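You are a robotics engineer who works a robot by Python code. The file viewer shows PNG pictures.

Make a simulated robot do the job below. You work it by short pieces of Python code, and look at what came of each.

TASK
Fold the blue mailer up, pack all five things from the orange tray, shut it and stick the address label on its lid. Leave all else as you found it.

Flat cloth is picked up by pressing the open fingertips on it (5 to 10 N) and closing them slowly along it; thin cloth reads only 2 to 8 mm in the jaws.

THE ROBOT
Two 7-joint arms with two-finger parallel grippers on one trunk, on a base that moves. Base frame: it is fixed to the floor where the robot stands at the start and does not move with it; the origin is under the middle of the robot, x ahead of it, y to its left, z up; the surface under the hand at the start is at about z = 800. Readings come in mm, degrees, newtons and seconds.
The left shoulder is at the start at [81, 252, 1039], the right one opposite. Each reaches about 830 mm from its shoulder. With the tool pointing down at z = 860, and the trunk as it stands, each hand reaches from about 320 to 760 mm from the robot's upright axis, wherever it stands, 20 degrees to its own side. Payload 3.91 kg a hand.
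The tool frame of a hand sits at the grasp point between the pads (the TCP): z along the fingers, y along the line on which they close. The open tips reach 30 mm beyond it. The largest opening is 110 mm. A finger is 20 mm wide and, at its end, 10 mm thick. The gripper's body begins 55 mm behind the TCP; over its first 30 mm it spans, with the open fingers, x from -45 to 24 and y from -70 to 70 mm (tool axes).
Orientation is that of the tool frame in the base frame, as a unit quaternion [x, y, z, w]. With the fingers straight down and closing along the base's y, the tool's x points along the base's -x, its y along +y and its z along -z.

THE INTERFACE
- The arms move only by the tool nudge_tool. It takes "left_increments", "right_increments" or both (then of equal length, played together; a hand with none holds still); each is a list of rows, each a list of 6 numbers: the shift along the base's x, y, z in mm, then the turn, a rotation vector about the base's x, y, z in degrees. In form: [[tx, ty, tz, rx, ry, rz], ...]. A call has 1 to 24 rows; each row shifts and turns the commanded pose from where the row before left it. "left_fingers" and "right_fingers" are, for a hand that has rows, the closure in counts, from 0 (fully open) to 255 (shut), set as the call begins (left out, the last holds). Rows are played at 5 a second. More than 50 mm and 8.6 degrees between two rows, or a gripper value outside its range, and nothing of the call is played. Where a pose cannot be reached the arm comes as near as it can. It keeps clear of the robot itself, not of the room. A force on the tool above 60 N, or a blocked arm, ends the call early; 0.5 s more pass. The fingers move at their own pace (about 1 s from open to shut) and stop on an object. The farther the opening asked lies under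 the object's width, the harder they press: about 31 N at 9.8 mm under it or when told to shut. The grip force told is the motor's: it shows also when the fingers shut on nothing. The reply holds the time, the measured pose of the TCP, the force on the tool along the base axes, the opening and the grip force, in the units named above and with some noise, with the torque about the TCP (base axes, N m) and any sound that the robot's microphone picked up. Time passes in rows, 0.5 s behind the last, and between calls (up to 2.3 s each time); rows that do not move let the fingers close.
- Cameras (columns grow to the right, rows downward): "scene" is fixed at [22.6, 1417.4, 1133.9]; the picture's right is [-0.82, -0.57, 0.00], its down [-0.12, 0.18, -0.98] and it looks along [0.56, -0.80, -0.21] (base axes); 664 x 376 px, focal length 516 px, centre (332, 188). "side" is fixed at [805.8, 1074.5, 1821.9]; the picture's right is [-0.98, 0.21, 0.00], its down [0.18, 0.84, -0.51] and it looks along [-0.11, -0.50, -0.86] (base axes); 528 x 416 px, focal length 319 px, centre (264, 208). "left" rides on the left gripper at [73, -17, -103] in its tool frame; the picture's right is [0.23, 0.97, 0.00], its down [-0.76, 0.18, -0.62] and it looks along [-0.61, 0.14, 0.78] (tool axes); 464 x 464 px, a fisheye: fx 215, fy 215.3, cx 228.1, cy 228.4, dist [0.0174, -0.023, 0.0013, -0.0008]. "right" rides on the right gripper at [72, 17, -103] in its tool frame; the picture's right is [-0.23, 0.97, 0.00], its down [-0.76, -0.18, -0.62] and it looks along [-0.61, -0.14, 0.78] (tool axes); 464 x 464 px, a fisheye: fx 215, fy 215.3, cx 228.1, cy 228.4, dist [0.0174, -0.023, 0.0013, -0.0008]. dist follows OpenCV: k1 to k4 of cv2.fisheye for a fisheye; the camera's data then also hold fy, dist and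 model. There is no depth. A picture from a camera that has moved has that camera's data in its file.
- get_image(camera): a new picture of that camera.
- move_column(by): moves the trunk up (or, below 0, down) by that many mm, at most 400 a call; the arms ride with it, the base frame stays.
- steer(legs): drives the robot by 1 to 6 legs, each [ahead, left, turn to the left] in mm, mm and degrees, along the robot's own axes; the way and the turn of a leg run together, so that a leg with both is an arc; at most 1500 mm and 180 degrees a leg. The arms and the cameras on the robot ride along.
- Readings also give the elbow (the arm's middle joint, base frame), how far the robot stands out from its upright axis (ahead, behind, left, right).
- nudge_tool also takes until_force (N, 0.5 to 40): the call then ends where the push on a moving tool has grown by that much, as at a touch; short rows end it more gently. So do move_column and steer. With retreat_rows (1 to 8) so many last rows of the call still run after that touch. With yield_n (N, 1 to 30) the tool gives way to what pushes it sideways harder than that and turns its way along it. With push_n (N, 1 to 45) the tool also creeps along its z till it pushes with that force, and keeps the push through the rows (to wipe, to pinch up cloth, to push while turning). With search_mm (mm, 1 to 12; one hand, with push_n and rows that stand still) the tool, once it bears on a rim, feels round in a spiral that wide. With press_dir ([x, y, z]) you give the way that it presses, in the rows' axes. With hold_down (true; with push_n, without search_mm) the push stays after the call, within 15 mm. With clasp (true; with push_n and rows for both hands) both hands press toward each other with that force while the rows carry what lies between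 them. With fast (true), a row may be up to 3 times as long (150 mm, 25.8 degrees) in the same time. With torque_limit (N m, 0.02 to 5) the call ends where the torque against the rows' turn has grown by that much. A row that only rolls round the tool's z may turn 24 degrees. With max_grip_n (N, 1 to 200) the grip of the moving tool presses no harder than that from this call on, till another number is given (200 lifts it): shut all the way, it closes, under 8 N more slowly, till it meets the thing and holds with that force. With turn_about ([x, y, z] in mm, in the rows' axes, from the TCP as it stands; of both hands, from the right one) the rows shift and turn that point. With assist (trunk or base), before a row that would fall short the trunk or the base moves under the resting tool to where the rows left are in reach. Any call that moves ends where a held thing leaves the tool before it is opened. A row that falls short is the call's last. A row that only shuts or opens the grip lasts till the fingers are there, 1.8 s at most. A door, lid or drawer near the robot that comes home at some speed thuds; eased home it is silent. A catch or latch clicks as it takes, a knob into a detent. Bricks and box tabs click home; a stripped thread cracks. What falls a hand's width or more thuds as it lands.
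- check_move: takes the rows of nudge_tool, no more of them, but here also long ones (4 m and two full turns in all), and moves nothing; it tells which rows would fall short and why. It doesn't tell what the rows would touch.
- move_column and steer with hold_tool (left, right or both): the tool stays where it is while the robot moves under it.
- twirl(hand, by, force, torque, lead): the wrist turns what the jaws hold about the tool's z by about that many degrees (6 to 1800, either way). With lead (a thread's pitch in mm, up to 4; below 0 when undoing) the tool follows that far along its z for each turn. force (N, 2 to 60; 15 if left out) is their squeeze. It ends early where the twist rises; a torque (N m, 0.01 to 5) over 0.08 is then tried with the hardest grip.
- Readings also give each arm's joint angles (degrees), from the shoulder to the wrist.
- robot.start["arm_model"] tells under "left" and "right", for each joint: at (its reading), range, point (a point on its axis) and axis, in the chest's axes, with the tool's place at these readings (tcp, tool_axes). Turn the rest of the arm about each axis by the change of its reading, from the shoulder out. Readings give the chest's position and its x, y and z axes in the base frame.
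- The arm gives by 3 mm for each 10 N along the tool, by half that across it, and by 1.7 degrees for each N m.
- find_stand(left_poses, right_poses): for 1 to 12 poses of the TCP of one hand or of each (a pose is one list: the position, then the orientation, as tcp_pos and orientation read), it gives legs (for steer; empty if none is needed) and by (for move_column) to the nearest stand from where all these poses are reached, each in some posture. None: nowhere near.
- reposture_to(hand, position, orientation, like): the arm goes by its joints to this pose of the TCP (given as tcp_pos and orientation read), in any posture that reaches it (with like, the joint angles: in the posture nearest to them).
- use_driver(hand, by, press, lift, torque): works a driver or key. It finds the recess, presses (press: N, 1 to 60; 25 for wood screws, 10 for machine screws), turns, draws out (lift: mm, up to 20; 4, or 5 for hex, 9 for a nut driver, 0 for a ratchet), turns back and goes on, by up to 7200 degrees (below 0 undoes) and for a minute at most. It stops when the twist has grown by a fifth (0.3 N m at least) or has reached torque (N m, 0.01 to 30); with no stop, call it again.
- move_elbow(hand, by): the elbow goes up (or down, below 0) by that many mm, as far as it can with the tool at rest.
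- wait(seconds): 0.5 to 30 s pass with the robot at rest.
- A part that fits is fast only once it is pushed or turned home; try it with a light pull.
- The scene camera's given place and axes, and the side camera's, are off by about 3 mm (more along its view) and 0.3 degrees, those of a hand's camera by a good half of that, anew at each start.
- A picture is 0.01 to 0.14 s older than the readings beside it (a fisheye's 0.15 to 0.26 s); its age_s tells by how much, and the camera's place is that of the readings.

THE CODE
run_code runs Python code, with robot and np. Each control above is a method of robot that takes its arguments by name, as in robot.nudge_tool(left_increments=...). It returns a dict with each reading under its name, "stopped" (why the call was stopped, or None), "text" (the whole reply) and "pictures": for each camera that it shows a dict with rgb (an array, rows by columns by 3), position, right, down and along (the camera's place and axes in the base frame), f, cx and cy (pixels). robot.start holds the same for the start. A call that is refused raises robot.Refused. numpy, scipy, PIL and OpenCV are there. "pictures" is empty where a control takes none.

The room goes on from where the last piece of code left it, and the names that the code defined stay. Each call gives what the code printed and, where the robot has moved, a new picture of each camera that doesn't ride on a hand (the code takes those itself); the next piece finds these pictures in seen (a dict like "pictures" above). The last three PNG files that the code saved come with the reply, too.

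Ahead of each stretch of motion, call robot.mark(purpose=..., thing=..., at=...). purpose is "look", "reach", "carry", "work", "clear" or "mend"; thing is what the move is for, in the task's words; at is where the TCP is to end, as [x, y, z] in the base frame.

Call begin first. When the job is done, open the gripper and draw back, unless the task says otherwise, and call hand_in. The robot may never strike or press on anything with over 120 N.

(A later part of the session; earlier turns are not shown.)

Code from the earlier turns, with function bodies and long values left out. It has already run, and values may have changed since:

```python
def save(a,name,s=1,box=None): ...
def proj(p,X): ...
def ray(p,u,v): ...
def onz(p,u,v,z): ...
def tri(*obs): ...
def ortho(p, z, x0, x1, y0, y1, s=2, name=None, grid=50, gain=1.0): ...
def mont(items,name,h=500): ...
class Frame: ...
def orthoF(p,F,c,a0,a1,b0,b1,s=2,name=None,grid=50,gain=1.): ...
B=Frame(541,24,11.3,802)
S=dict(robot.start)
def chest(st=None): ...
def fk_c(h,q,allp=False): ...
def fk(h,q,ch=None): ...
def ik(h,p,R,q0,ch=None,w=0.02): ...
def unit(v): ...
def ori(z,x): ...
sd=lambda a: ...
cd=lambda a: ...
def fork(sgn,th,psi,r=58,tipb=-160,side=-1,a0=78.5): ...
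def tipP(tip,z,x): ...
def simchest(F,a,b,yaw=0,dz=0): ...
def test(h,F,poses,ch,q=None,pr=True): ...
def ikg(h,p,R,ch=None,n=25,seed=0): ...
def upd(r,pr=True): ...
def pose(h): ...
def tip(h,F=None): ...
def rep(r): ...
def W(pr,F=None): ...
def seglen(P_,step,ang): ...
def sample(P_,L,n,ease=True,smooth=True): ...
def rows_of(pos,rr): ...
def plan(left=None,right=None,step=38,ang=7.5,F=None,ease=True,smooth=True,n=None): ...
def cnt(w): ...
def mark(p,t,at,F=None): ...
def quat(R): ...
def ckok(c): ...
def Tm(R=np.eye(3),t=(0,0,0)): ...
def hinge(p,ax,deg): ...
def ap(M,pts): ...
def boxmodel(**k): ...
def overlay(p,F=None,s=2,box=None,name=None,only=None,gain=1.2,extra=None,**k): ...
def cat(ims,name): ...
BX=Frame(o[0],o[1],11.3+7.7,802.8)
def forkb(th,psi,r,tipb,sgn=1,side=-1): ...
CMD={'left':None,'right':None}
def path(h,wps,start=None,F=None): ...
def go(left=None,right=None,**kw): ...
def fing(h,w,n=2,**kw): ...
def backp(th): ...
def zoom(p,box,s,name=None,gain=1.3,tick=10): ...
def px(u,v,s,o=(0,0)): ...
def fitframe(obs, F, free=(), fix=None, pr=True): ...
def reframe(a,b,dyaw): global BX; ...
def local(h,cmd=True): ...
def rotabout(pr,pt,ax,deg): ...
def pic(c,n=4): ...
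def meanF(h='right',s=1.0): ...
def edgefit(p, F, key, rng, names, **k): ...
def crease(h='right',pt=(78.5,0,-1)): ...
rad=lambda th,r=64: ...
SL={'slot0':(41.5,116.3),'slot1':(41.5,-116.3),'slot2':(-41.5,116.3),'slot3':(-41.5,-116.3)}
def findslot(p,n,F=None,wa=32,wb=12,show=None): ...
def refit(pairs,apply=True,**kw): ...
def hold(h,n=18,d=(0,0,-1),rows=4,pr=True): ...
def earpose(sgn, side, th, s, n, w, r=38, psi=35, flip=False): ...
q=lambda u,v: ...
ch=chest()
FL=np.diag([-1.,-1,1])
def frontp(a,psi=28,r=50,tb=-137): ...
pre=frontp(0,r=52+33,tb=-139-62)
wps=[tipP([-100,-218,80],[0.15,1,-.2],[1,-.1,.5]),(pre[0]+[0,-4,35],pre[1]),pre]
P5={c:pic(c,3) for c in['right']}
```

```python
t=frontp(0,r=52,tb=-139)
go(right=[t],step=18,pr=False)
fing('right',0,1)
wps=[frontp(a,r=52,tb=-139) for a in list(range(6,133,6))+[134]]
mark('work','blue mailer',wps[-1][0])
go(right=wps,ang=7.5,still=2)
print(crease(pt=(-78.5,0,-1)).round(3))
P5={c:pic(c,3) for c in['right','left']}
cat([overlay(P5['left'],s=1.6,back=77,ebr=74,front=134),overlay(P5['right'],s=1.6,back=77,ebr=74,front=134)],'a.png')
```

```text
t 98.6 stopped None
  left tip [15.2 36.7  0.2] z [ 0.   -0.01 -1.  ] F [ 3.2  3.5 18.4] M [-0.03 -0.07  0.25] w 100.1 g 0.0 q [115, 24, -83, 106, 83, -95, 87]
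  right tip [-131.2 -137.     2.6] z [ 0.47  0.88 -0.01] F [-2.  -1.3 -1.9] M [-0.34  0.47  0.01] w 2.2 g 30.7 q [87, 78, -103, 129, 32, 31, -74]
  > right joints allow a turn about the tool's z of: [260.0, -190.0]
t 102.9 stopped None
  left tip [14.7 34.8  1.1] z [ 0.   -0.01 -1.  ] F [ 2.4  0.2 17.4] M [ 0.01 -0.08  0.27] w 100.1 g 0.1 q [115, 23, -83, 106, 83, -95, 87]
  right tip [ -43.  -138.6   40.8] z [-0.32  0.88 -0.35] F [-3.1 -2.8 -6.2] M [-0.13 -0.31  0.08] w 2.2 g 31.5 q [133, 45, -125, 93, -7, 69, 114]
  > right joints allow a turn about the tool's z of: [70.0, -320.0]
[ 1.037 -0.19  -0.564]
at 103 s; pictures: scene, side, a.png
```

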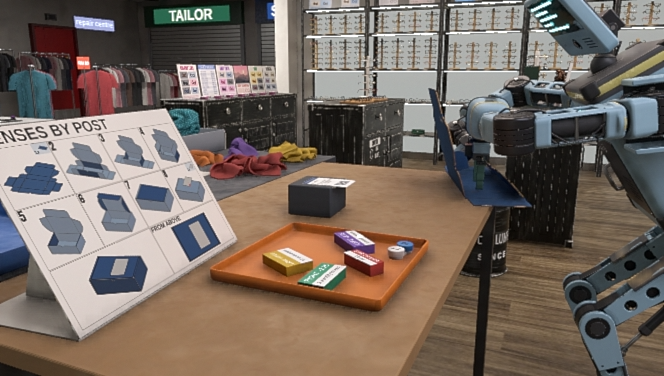

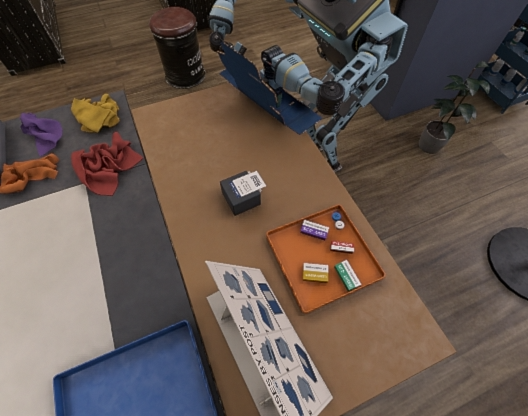

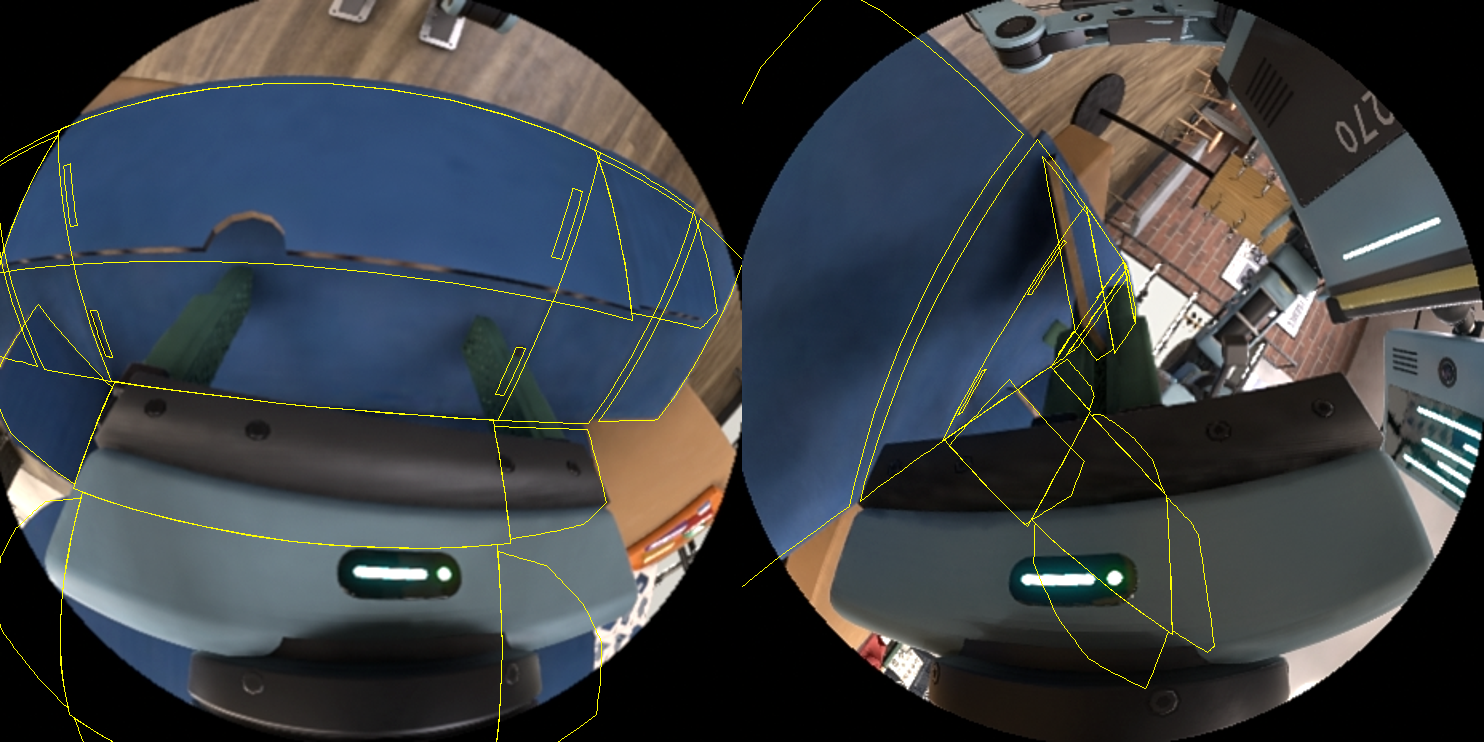

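```python
t=frontp(138,r=52,tb=-139);t=(t[0]+[0,-1,-3],t[1])
go(right=[t],n=2,still=2)
for i in range(4):
    meanF('right',4.0);print(crease(pt=(-78.5,0,-1)).round(3),S['clock'])
P5={c:pic(c,3) for c in['right','left']}
cat([overlay(P5['left'],s=1.6,back=77,ebr=74,front=135),overlay(P5['right'],s=1.6,back=77,ebr=74,front=135)],'a.png')
```

```text
t 103.9 stopped None
  left tip [14.7 34.7  0.6] z [ 0. -0. -1.] F [ 3.3 -2.1 18.7] M [ 0.2  -0.09  0.26] w 100.1 g 0.0 q [115, 23, -83, 106, 83, -96, 87]
  right tip [ -41.  -137.7   36.9] z [-0.34  0.88 -0.33] F [-1.3  1.7  0.5] M [-0.01 -0.38 -0.16] w 2.2 g 30.7 q [132, 43, -125, 90, -6, 71, 115]
  > right joints allow a turn about the tool's z of: [70.0, -320.0]
right F [0.24 2.99 1.9 ] M [-0.015 -0.362 -0.11 ]
[-0.47  -0.441  0.072] 107.9
right F [0.24 2.99 1.6 ] M [ 0.003 -0.372 -0.16 ]
[-0.403 -0.437  0.022] 111.9
right F [-0.45  2.    1.9 ] M [-0.052 -0.387 -0.07 ]
[-0.46  -0.499 -0.048] 115.9
right F [-0.17  2.88  1.7 ] M [-0.059 -0.359 -0.07 ]
[-0.476 -0.448  0.04 ] 119.9
at 120 s; pictures: scene, side, a.png
```

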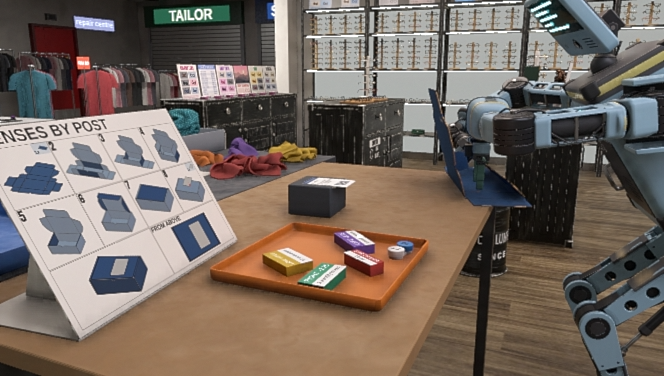

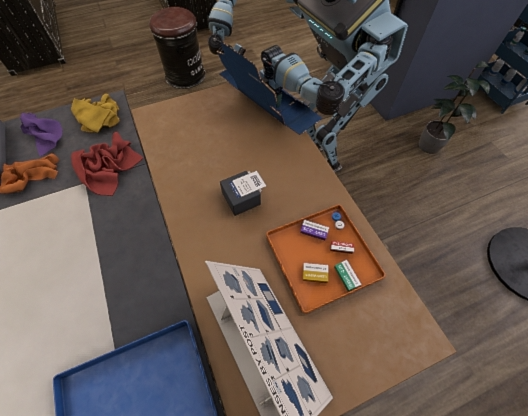

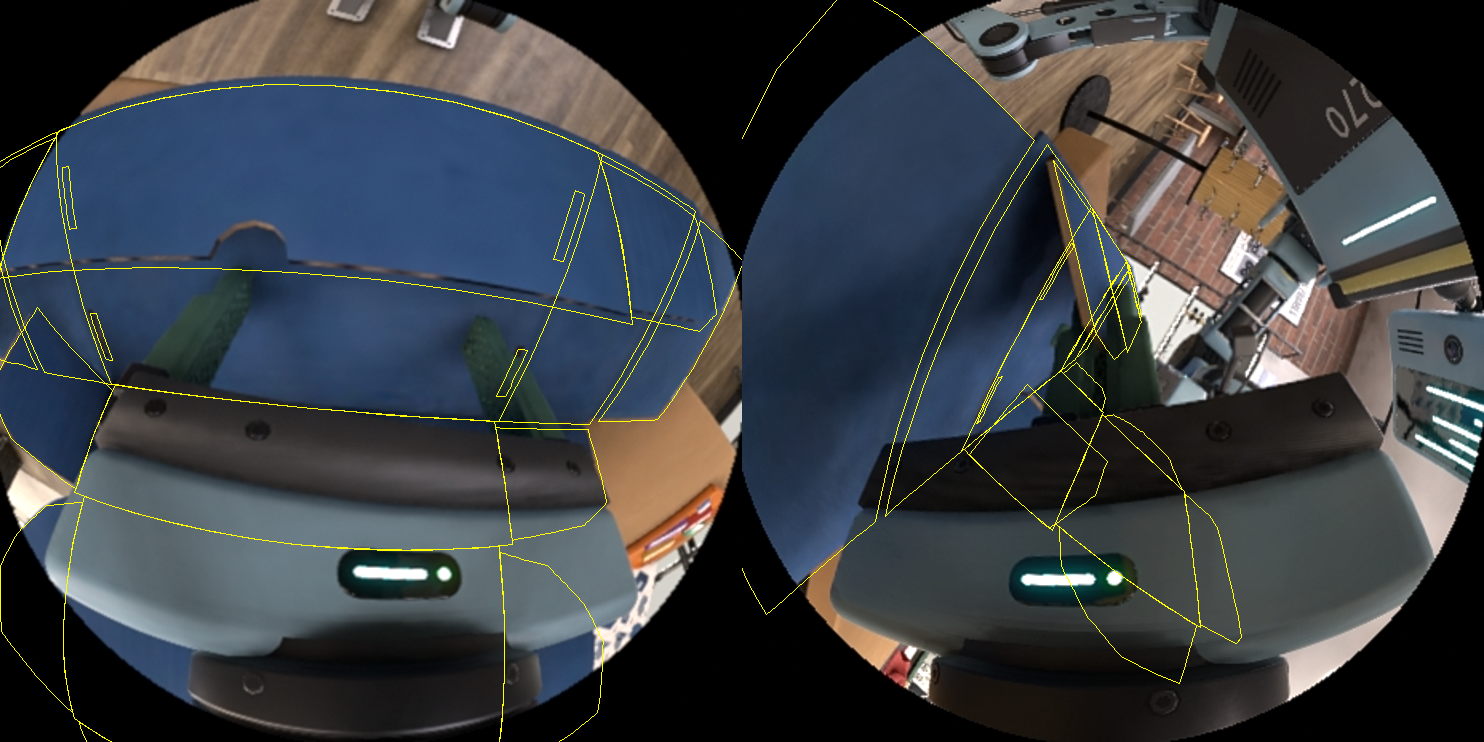

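```python
def fp2(a): t=frontp(a,r=52,tb=-139);return (t[0]+[0,-1,-2.5],t[1])
wps=[fp2(a) for a in(130,120,110,100,90,84)]
mark('clear','blue mailer',wps[-1][0])
go(right=wps,ang=7,still=2);print(crease(pt=(-78.5,0,-1)).round(3))
fing('right',40,2)
P5={c:pic(c,3) for c in['right','left','scene']}
cat([overlay(P5['left'],s=1.6,back=77,ebr=74,front=80),overlay(P5['right'],s=1.6,back=77,ebr=74,front=80)],'a.png')
overlay(P5['scene'],s=6,box=(420,80,560,220),back=77,ebr=74,front=80,name='b.png')
```

```text
t 122.2 stopped None
  left tip [14.5 34.9  0.6] z [ 0.  0. -1.] F [ 2.8 -2.1 18.4] M [ 0.13 -0.07  0.29] w 100.1 g 0.1 q [114, 23, -83, 106, 83, -95, 87]
  right tip [ -84.3 -137.7   53. ] z [ 0.06  0.88 -0.47] F [-2.4  0.8 -2.6] M [-0.11  0.12  0.1 ] w 2.1 g 31.3 q [136, 66, -122, 122, -27, 39, 87]
  > right joints allow a turn about the tool's z of: [100.0, -280.0]
[ 0.257 -0.06  -0.302]
t 124.6 stopped None
  left tip [14.2 34.9  0.6] z [ 0. -0. -1.] F [ 1.2 -0.5 18.9] M [ 0.16 -0.    0.22] w 100.0 g 0.0 q [114, 23, -83, 106, 83, -96, 86]
  right tip [ -86.2 -137.    50.4] z [ 0.06  0.88 -0.47] F [1.2 0.5 0.1] M [ 0.01  0.01 -0.01] w 40.4 g 0.1 q [136, 66, -122, 122, -28, 39, 87]
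  > right joints allow a turn about the tool's z of: [100.0, -280.0]
at 125 s; pictures: scene, side, a.png, b.png
```

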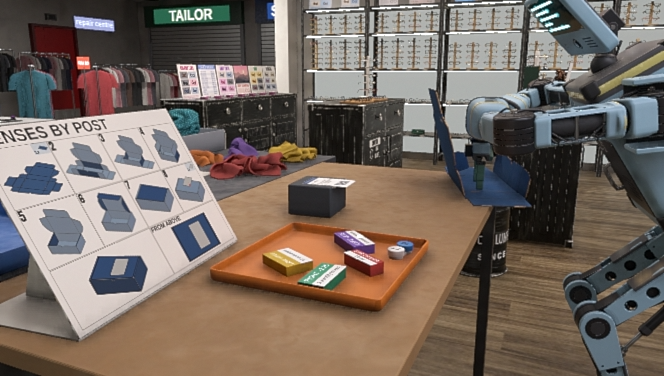

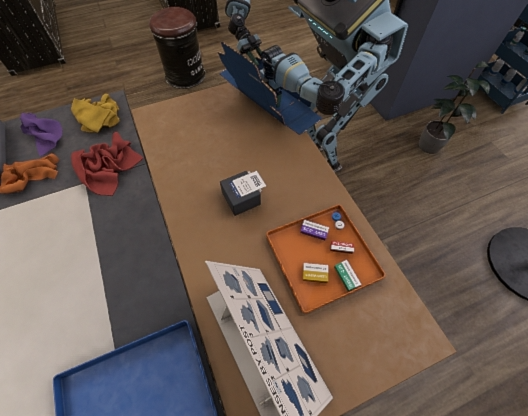

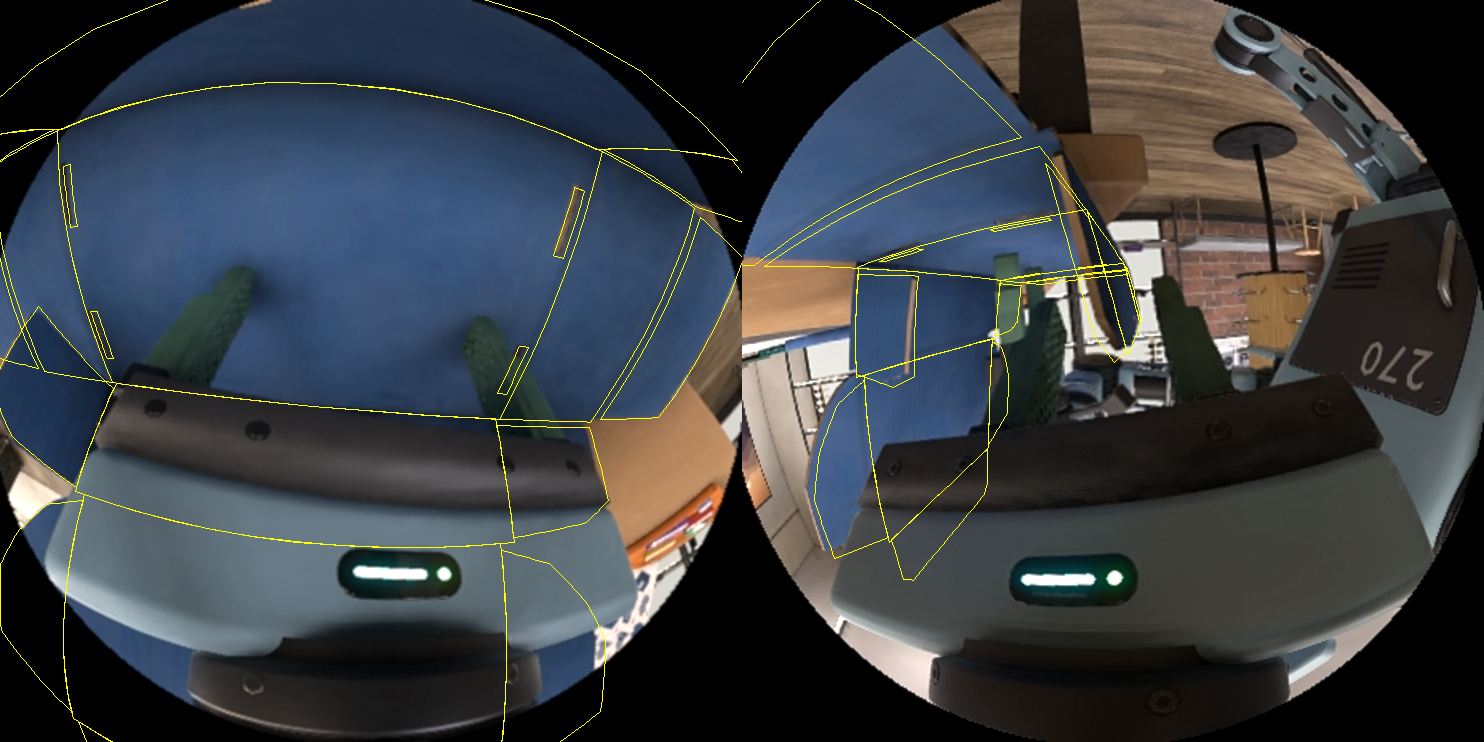

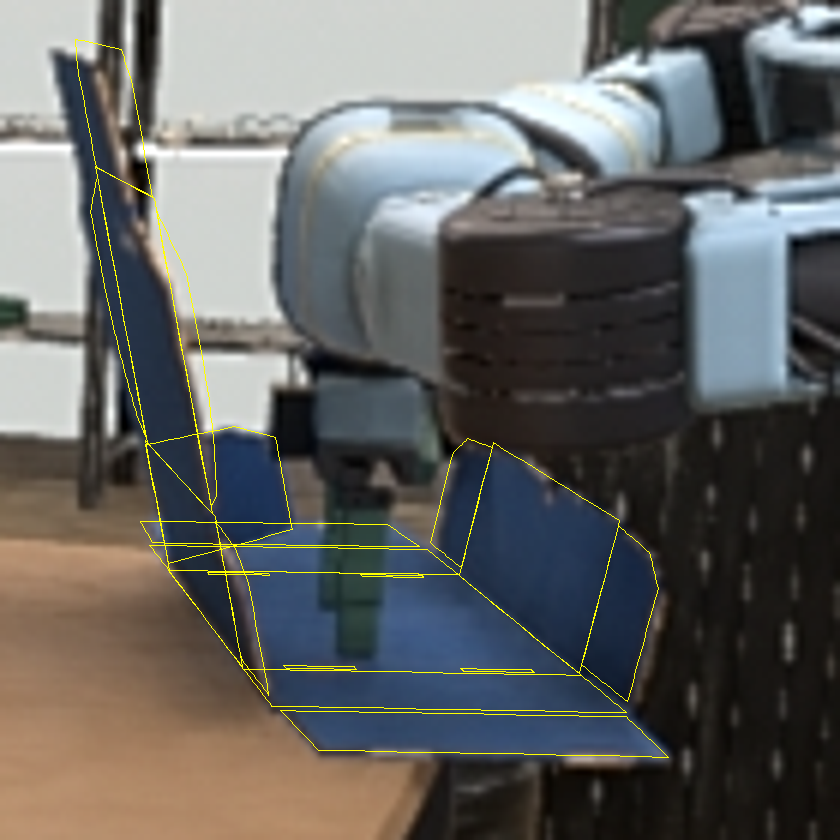

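```python
SWf=[(38,-6),(42,18),(27,38),(7,50),(-17,48),(-30,41),(-39,34)]
wps=[earpose(-1,-1,81,s,n,34,r=r_,psi=ps,flip=True) for (s,n),r_,ps in zip(SWf,[42,34,32,32,32,32,32],[30,34,36,36,36,36,36])]
mark('work','blue mailer',wps[-1][0])
go(right=wps,rw=34,step=14,still=1)
P5={c:pic(c,3) for c in['right','left','scene']}
cat([overlay(P5['left'],s=1.6,back=74,ebr=74,front=75,efr=135),overlay(P5['right'],s=1.6,back=74,ebr=74,front=75,efr=135)],'a.png')
```

```text
t 127.5 stopped None
  left tip [15.1 36.2  0.9] z [ 0. -0. -1.] F [ 3.1  3.3 16.7] M [ 0.13 -0.04  0.15] w 99.6 g 0.1 q [114, 23, -83, 106, 83, -96, 86]
  right tip [-29.3 -77.9  41.9] z [ 0.11  0.8  -0.59] F [-0.8  0.2 -0.8] M [ 0.   -0.01  0.03] w 34.2 g 0.1 q [140, 49, -123, 118, -35, 27, 99]
  > right joints allow a turn about the tool's z of: [110.0, -300.0]
at 127 s; pictures: scene, side, a.png
```

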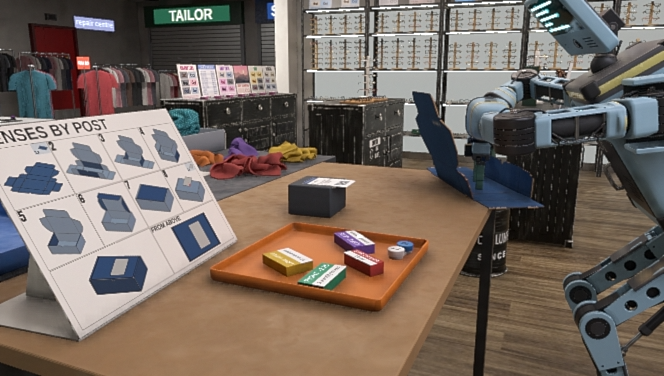

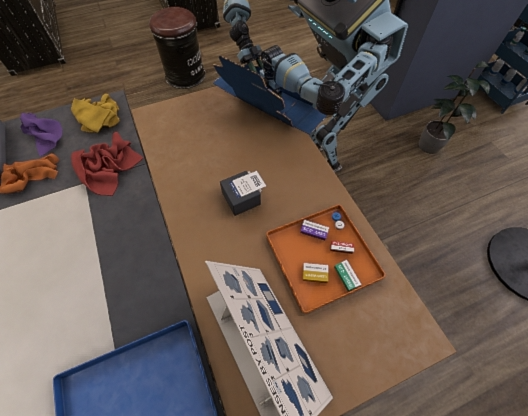

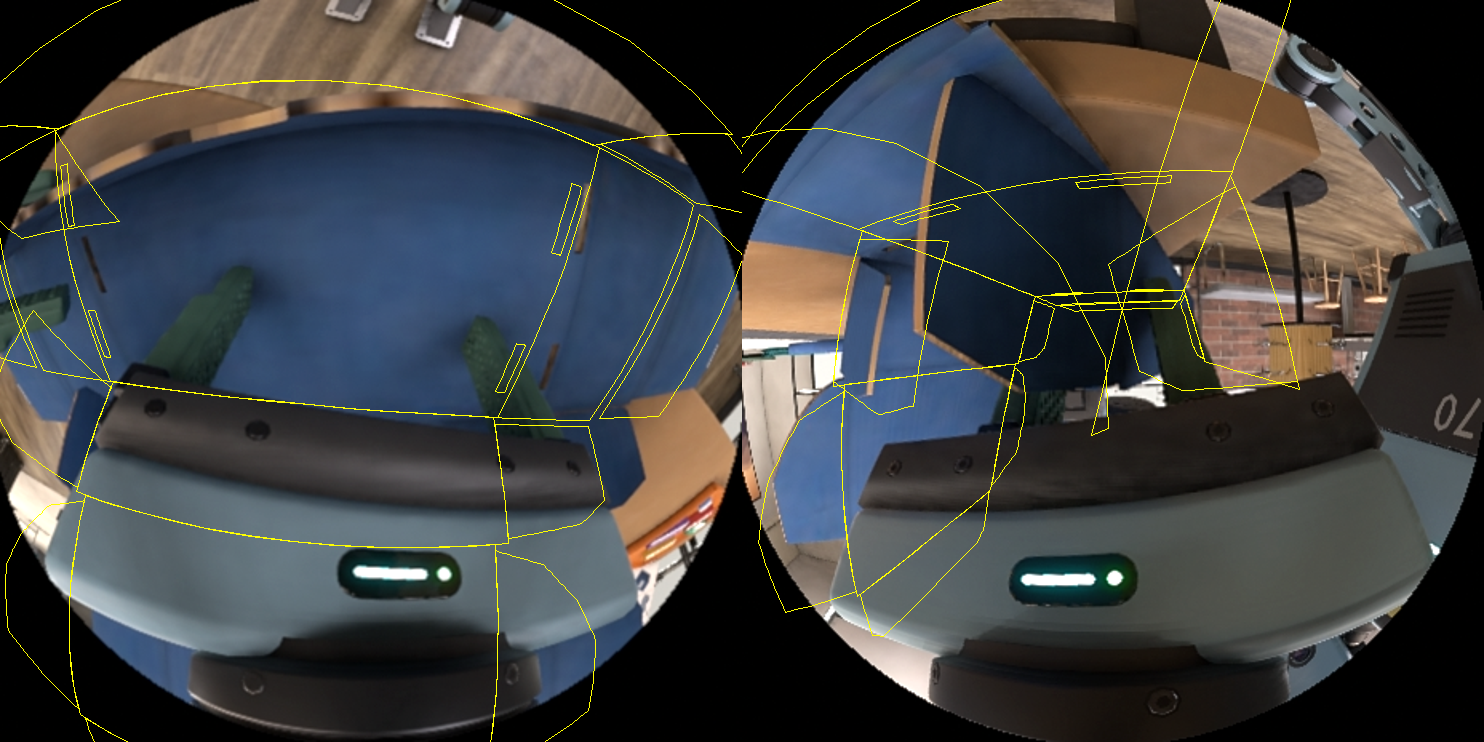

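```python
P5['side']=pic('side',4)
orthoF(P5['left'],BX,0,-130,150,-220,300,2.2,'a.png',gain=1.8)
cat([zoom(P5['side'],(200,10,340,150),6),zoom(P5['scene'],(405,80,560,220),6)],'b.png')
zoom(P5['right'],(0,0,464,350),2.6,'c.png',gain=2)
```

```text
at 127 s; pictures: a.png, b.png, c.png
```

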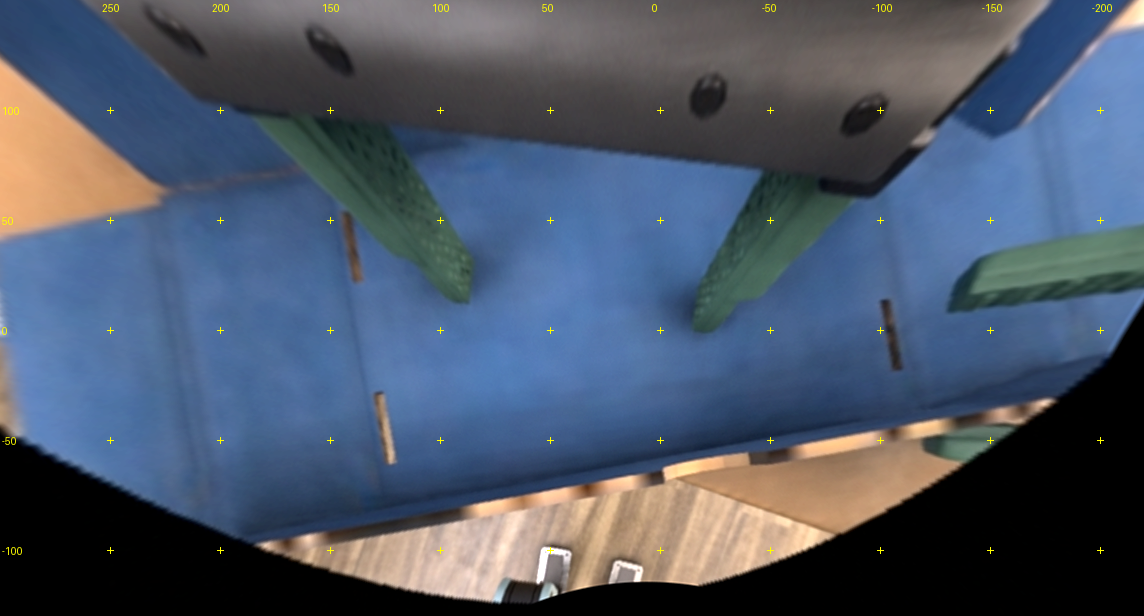

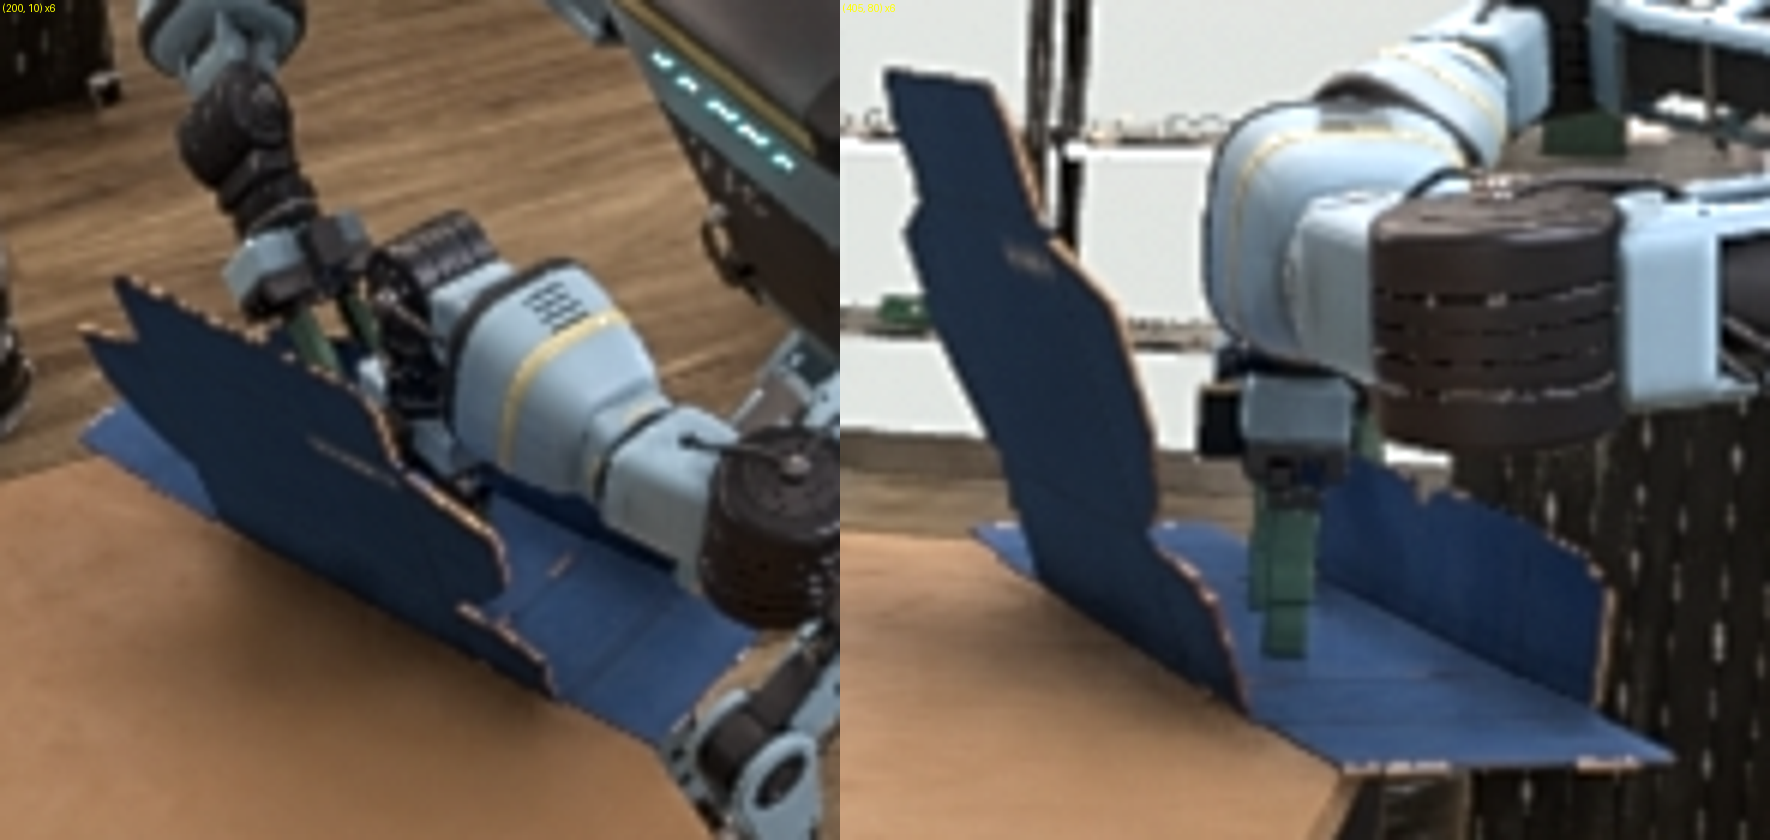

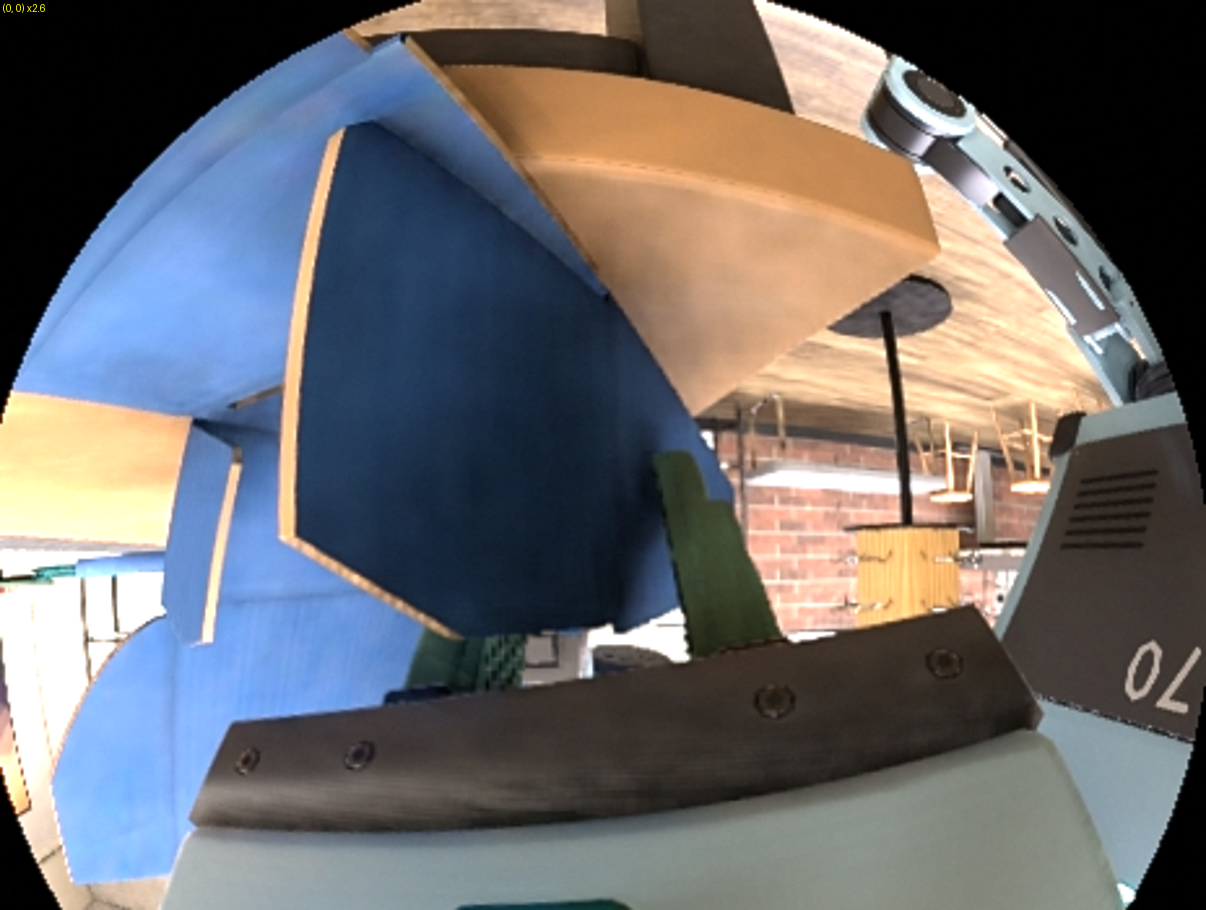

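```python
reframe(17.7,17.5,10.35)
print('centre in B',B.l(BX.o).round(1),BX.yaw,tip('right').round(1),tip('left').round(1))
t=frontp(86,psi=36,r=44,tb=-90)
mark('mend','blue mailer',t[0])
go(right=[t],ang=4,step=6,rw=30,pr=False)
fing('right',0,2)
P5={c:pic(c,3) for c in['right','left']}
cat([overlay(P5['left'],s=1.6,back=74,ebr=74,front=86),overlay(P5['right'],s=1.6,back=74,ebr=74,front=86)],'a.png')
```

```text
centre in B [ -28.5 -124.     0.8] 40.65 [-63.4 -85.4  41.9] [ 0.8 18.9  0.9]
t 129.7 stopped None
  left tip [ 0.7 19.   0.9] z [ 0. -0. -1.] F [ 4.8  1.9 18.9] M [ 0.06 -0.1   0.11] w 99.6 g 0.1 q [114, 23, -83, 106, 83, -95, 86]
  right tip [-81.  -87.4  43.6] z [ 0.05  0.8  -0.59] F [-1.2 -0.9  0.2] M [-0.03 -0.01  0.21] w 2.8 g 31.3 q [137, 47, -119, 112, -30, 42, 93]
  > right joints allow a turn about the tool's z of: [110.0, -290.0]
at 130 s; pictures: scene, side, a.png
```

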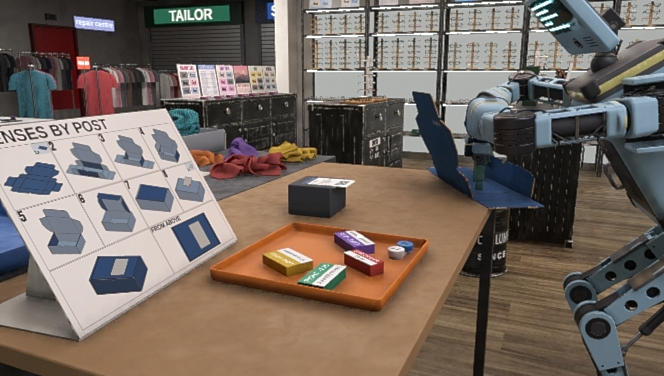

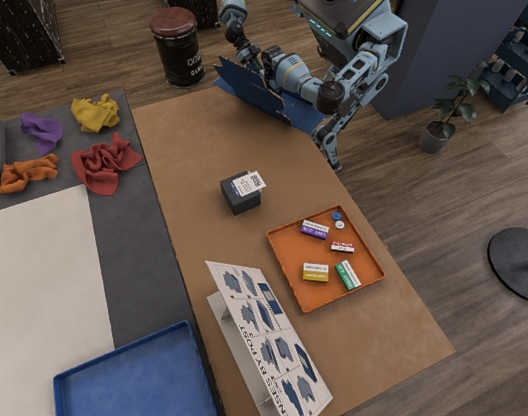

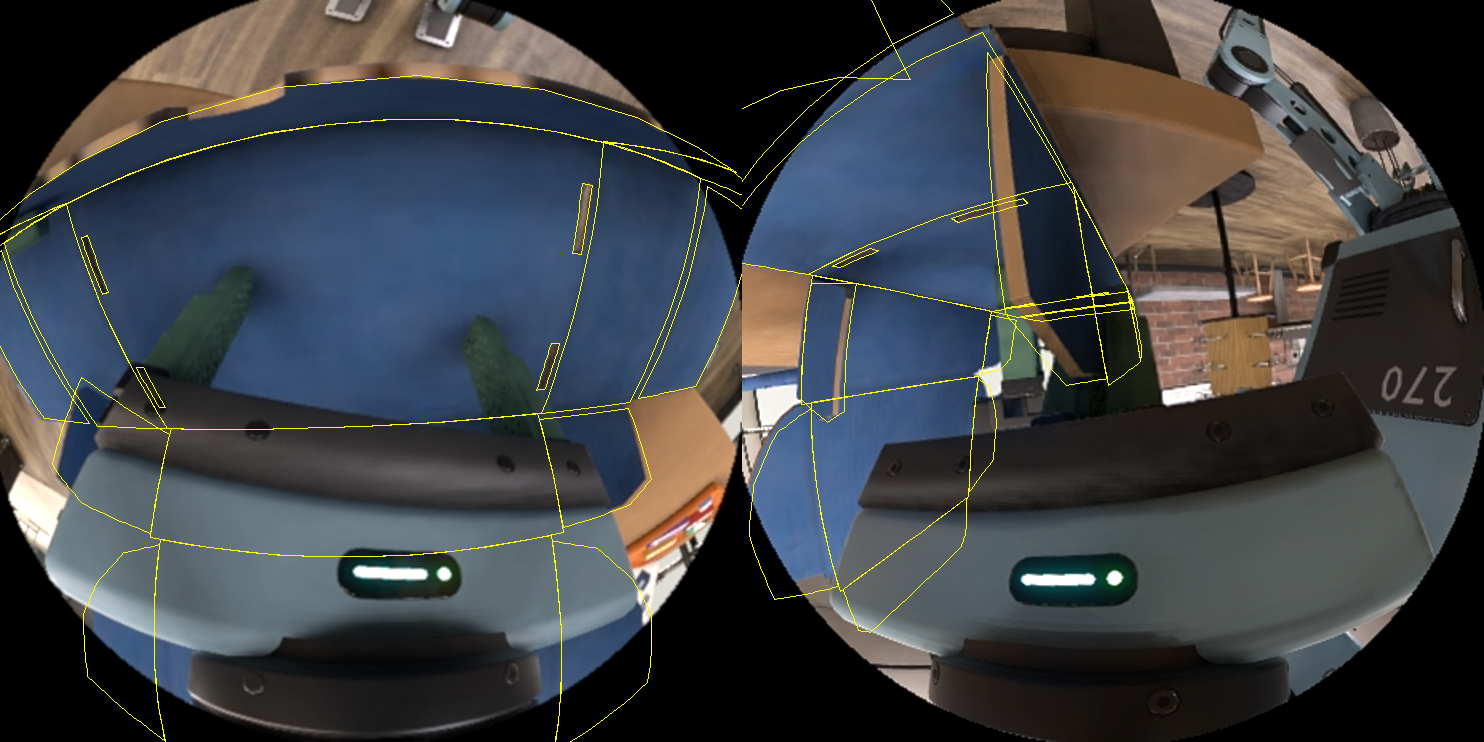

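```python
o=B.w([-26,-152,0]);NX=Frame(o[0],o[1],20.0,802.8)
ch=chest()
def earpush(sgn,side,th,phi,l=58,r=24,psi=36,flip=True,off=14):
    s=l*cd(phi)+off*sd(phi)*(0.35 if phi>20 else 1);n=l*sd(phi)-off*cd(phi)
    return earpose(sgn,side,th,s,n-5,0,r=r,psi=psi,flip=flip)
def strad(pi,b,h,w,side=-1,a=0,cam=-1):
    # outer finger's pad-side tip corner at (a,b,h); pi = pitch below level, pointing inward
    inw=np.array([0,-side,0.]);z=inw*cd(pi)+np.array([0,0,-sd(pi)]);up=inw*sd(pi)+np.array([0,0,cd(pi)])
    return np.array([a,b,h])+up*w/2-30*z,ori(z,[cam,0,0])
q=test('right',NX,[('pinch',local('right'))]+[('ear%d'%f,earpush(-1,-1,81,f)) for f in(0,45,90,135)],ch)
for cam in(-1,1):
    print(cam);test('right',NX,[('mid',tipP([-20,-260,60],[0,1,-.3],[cam,0,-1]))]+[('s%d'%pi,strad(pi,b,h,w,cam=cam)) for pi,b,h,w in[(0,-200,-10,110),(0,-126,60,60),(45,-126,60,50),(90,-126,65,50),(90,-126,22,50)]],ch,q)
ZL=[0,-sd(18),-cd(18)]
test('left',NX,[('m',tipP([0,40,30],[0,-.1,-1],[-1,1,0])),('h',tipP([0,40,0],ZL,[0,1,0]))],ch)
```

```text
pinch err 0.0 [ 153.   52. -140.  133.  -31.   12.  105.] elbow [-193. -511.  332.]
ear0 err 0.0 [ 156.   73. -146.  134.  -44.   25.   98.] elbow [-290. -575.  281.]
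ear45 err 0.0 [ 149.   66. -138.  126.  -36.   25.   96.] elbow [-249. -557.  289.]
ear90 err 0.0 [ 146.   57. -133.  123.  -33.   21.   98.] elbow [-204. -528.  299.]
ear135 err 0.0 [ 146.   49. -134.  125.  -32.   13.  101.] elbow [-172. -500.  313.]
-1
mid err 0.0 [ 143.   72. -135.  103.   -4.   58.  115.] elbow [-276. -572.  262.]
s0 err 0.0 [ 128.   60. -133.   97.   22.   62.  135.] elbow [-209. -538.  238.]
s0 err 0.0 [ 132.   56. -129.  107.   27.   50.  136.] elbow [-190. -524.  255.]
s45 err 19.0 [ 162.   39. -146.  114.    2.   29.  171.] elbow [-170. -457.  392.]
s90 err 123.9 [ 165.   18. -146.  102.   -9.   43.  171.] elbow [-137. -352.  435.]
s90 err 122.5 [ 158.   20. -146.  102.  -10.   37.  171.] elbow [-119. -360.  404.]
1
mid err 0.0 [ 131.   75. -120.  103.  -10.   59.   27.] elbow [-285. -575.  243.]
s0 err 0.0 [ 108.   65. -105.   97.    7.   59.  -32.] elbow [-238. -551.  191.]
s0 err 0.0 [ 112.   61. -103.  107.    8.   46.  -28.] elbow [-215. -539.  200.]
s45 err 0.1 [ 159.   44. -137.  115.  -26.   31.   21.] elbow [-175. -477.  372.]
s90 err 0.0 [ 169.   10. -140.  108.  -45.   50.   58.] elbow [-149. -303.  465.]
s90 err 0.0 [ 165.    8. -143.  108.  -48.   44.   61.] elbow [-132. -290.  447.]
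m err 0.0 [116.  26. -80. 107.  86. -93.  37.] elbow [-75. 358. 207.]
h err 0.0 [109.  33. -79. 111.  84. -79. -13.] elbow [-98. 399. 177.]
at 130 s; pictures: none, as the robot has not moved
```

```python
lr=local('right');OX=BX
mark('mend','blue mailer',tipP([0,42,0],ZL,[0,1,0])[0],F=NX)
CMD['left']=None;l=local('left')
go(left=[(l[0]+[0,2,22],l[1])],n=2,pr=False)
def between(F0,F1,u): o=F0.o+(F1.o-F0.o)*u;return Frame(o[0],o[1],F0.yaw+(F1.yaw-F0.yaw)*u,o[2])
WORLD=Frame(0,0,0,0)
wr=[W(lr,between(OX,NX,u)) for u in(.33,.66,1)]
wl=[W(tipP([0,36,32],[0,-.15,-1],[-1,1,0]),between(OX,NX,.5)),W(tipP([0,42,14],ZL,[0,1,0]),NX)]
go(left=wl,right=wr,F=WORLD,lw=76,ang=7.5)
BX=NX
P5={c:pic(c,3) for c in['right','left']}
cat([overlay(P5['left'],s=1.6,back=74,ebr=74,front=86),overlay(P5['right'],s=1.6,back=74,ebr=74,front=86)],'a.png')
refit([(P5['left'],n) for n in SL],apply=False)
```

```text
t 133.8 stopped None
  left tip [ 1.3 16.2  5.3] z [-0.1  -0.28 -0.95] F [0.3 0.7 0.4] M [0.   0.   0.01] w 76.0 g 0.0 q [110, 33, -79, 112, 85, -80, -13]
  right tip [-119.4  -78.7   44.9] z [ 0.33  0.73 -0.59] F [ 0.8  0.1 -0.5] M [-0.13  0.03  0.04] w 2.8 g 31.1 q [151, 54, -136, 134, -49, 14, 122]
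  > left joints allow a turn about the tool's z of: [160.0, -180.0]
  > right joints allow a turn about the tool's z of: [90.0, -320.0]
slot0 [ 2.2 -1.2] 0.263
slot1 [-15.5  -9.8] 0.006
slot2 [2.  0.3] 0.275
slot3 [-15.5   8.8] 0.004
shift [-6.7 -0.5] dyaw -4.62
at 134 s; pictures: scene, side, a.png
```

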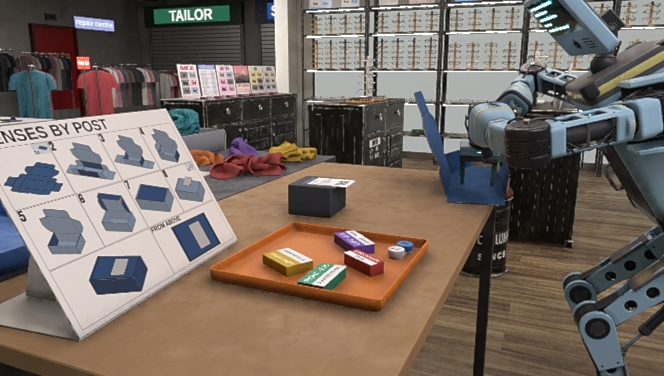

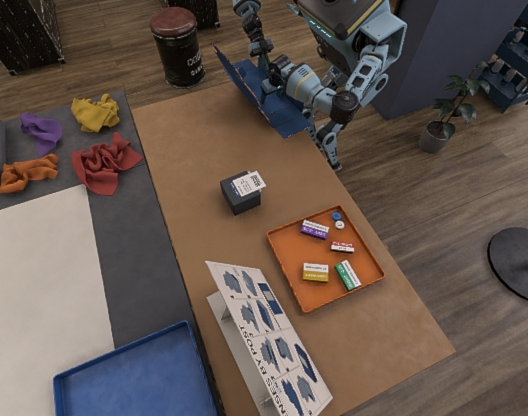

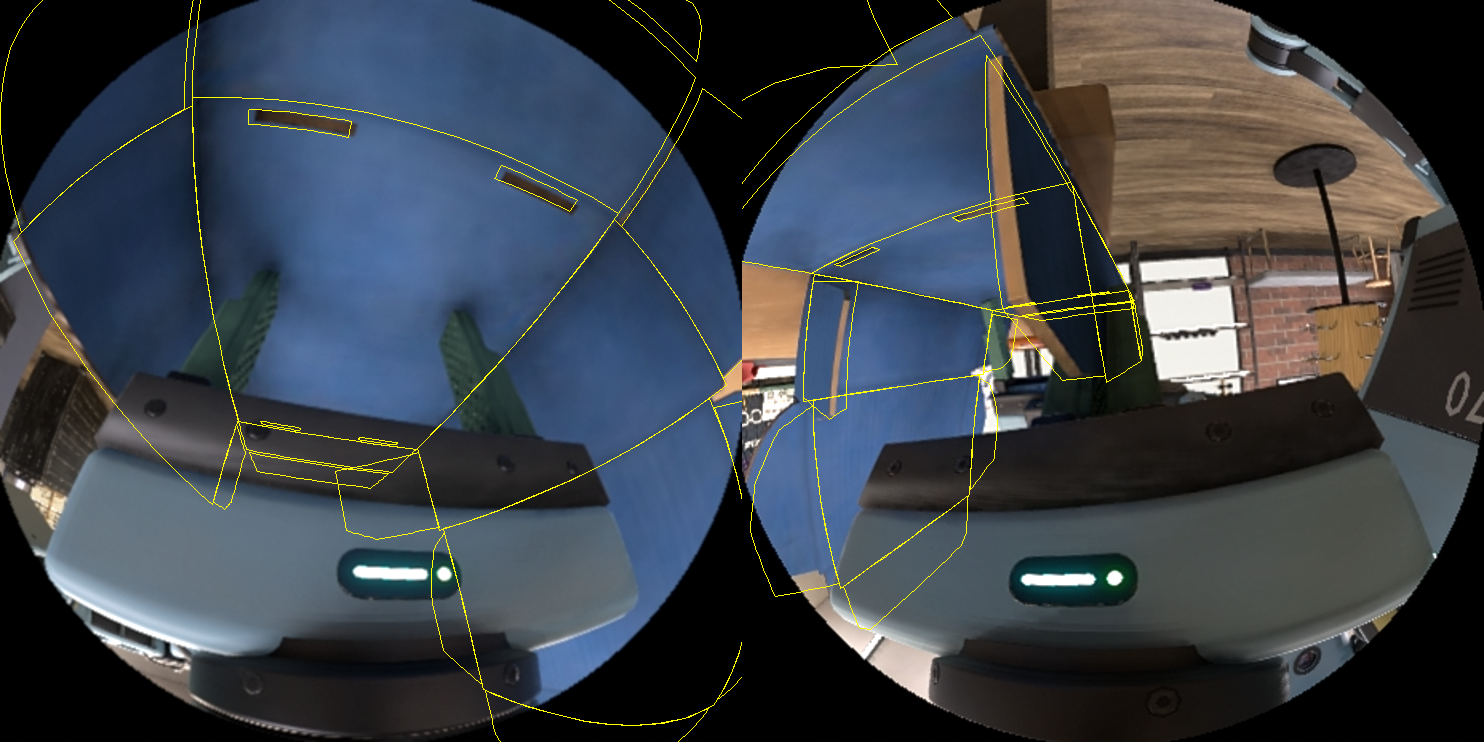

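```python
reframe(2,-0.3,0)
hold('left',32,pr=False)
l=local('right');mark('reach','blue mailer',earpush(-1,-1,81,0,off=24)[0])
fing('right',20,1)
up=(l[0]-72*l[1][:,2],l[1])
go(right=[up],step=28,pr=False)
st=earpush(-1,-1,81,0,l=60,off=24)
go(right=[(up[0]+[-26,-14,-6],up[1]),st],rw=0,step=24)
P5={c:pic(c,3) for c in['right','left']}
cat([overlay(P5['left'],s=1.6,back=74,ebr=74,front=81),overlay(P5['right'],s=1.6,back=74,ebr=74,front=81)],'a.png')
```

```text
t 136.1 stopped None
  left tip [-5.5 42.5  2.8] z [ 0.   -0.3  -0.95] F [-1.1  2.8 32.3] M [0.08 0.37 0.03] w 76.0 g 0.1 q [110, 33, -79, 111, 85, -80, -13]
  right tip [-85.3 -87.2  46.2] z [ 0.05  0.81 -0.59] F [-0.8 -0.1 -0.1] M [0.02 0.   0.  ] w 19.9 g 0.0 q [150, 54, -135, 134, -48, 14, 122]
  > right joints allow a turn about the tool's z of: [90.0, -320.0]
t 138.7 stopped None
  left tip [-5.4 42.5  2.8] z [ 0.   -0.3  -0.95] F [-1.3  2.7 31.7] M [0.12 0.38 0.02] w 76.0 g 0.4 q [110, 33, -79, 111, 85, -80, -13]
  right tip [-105.1 -179.1   22.3] z [ 0.1   0.8  -0.59] F [-0.3  0.   0.5] M [ 0.01 -0.   -0.02] w 0.2 g 24.0 q [137, 80, -124, 136, -58, 31, 112]
  > right joints allow a turn about the tool's z of: [70.0, -290.0]
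at 139 s; pictures: scene, side, a.png
```

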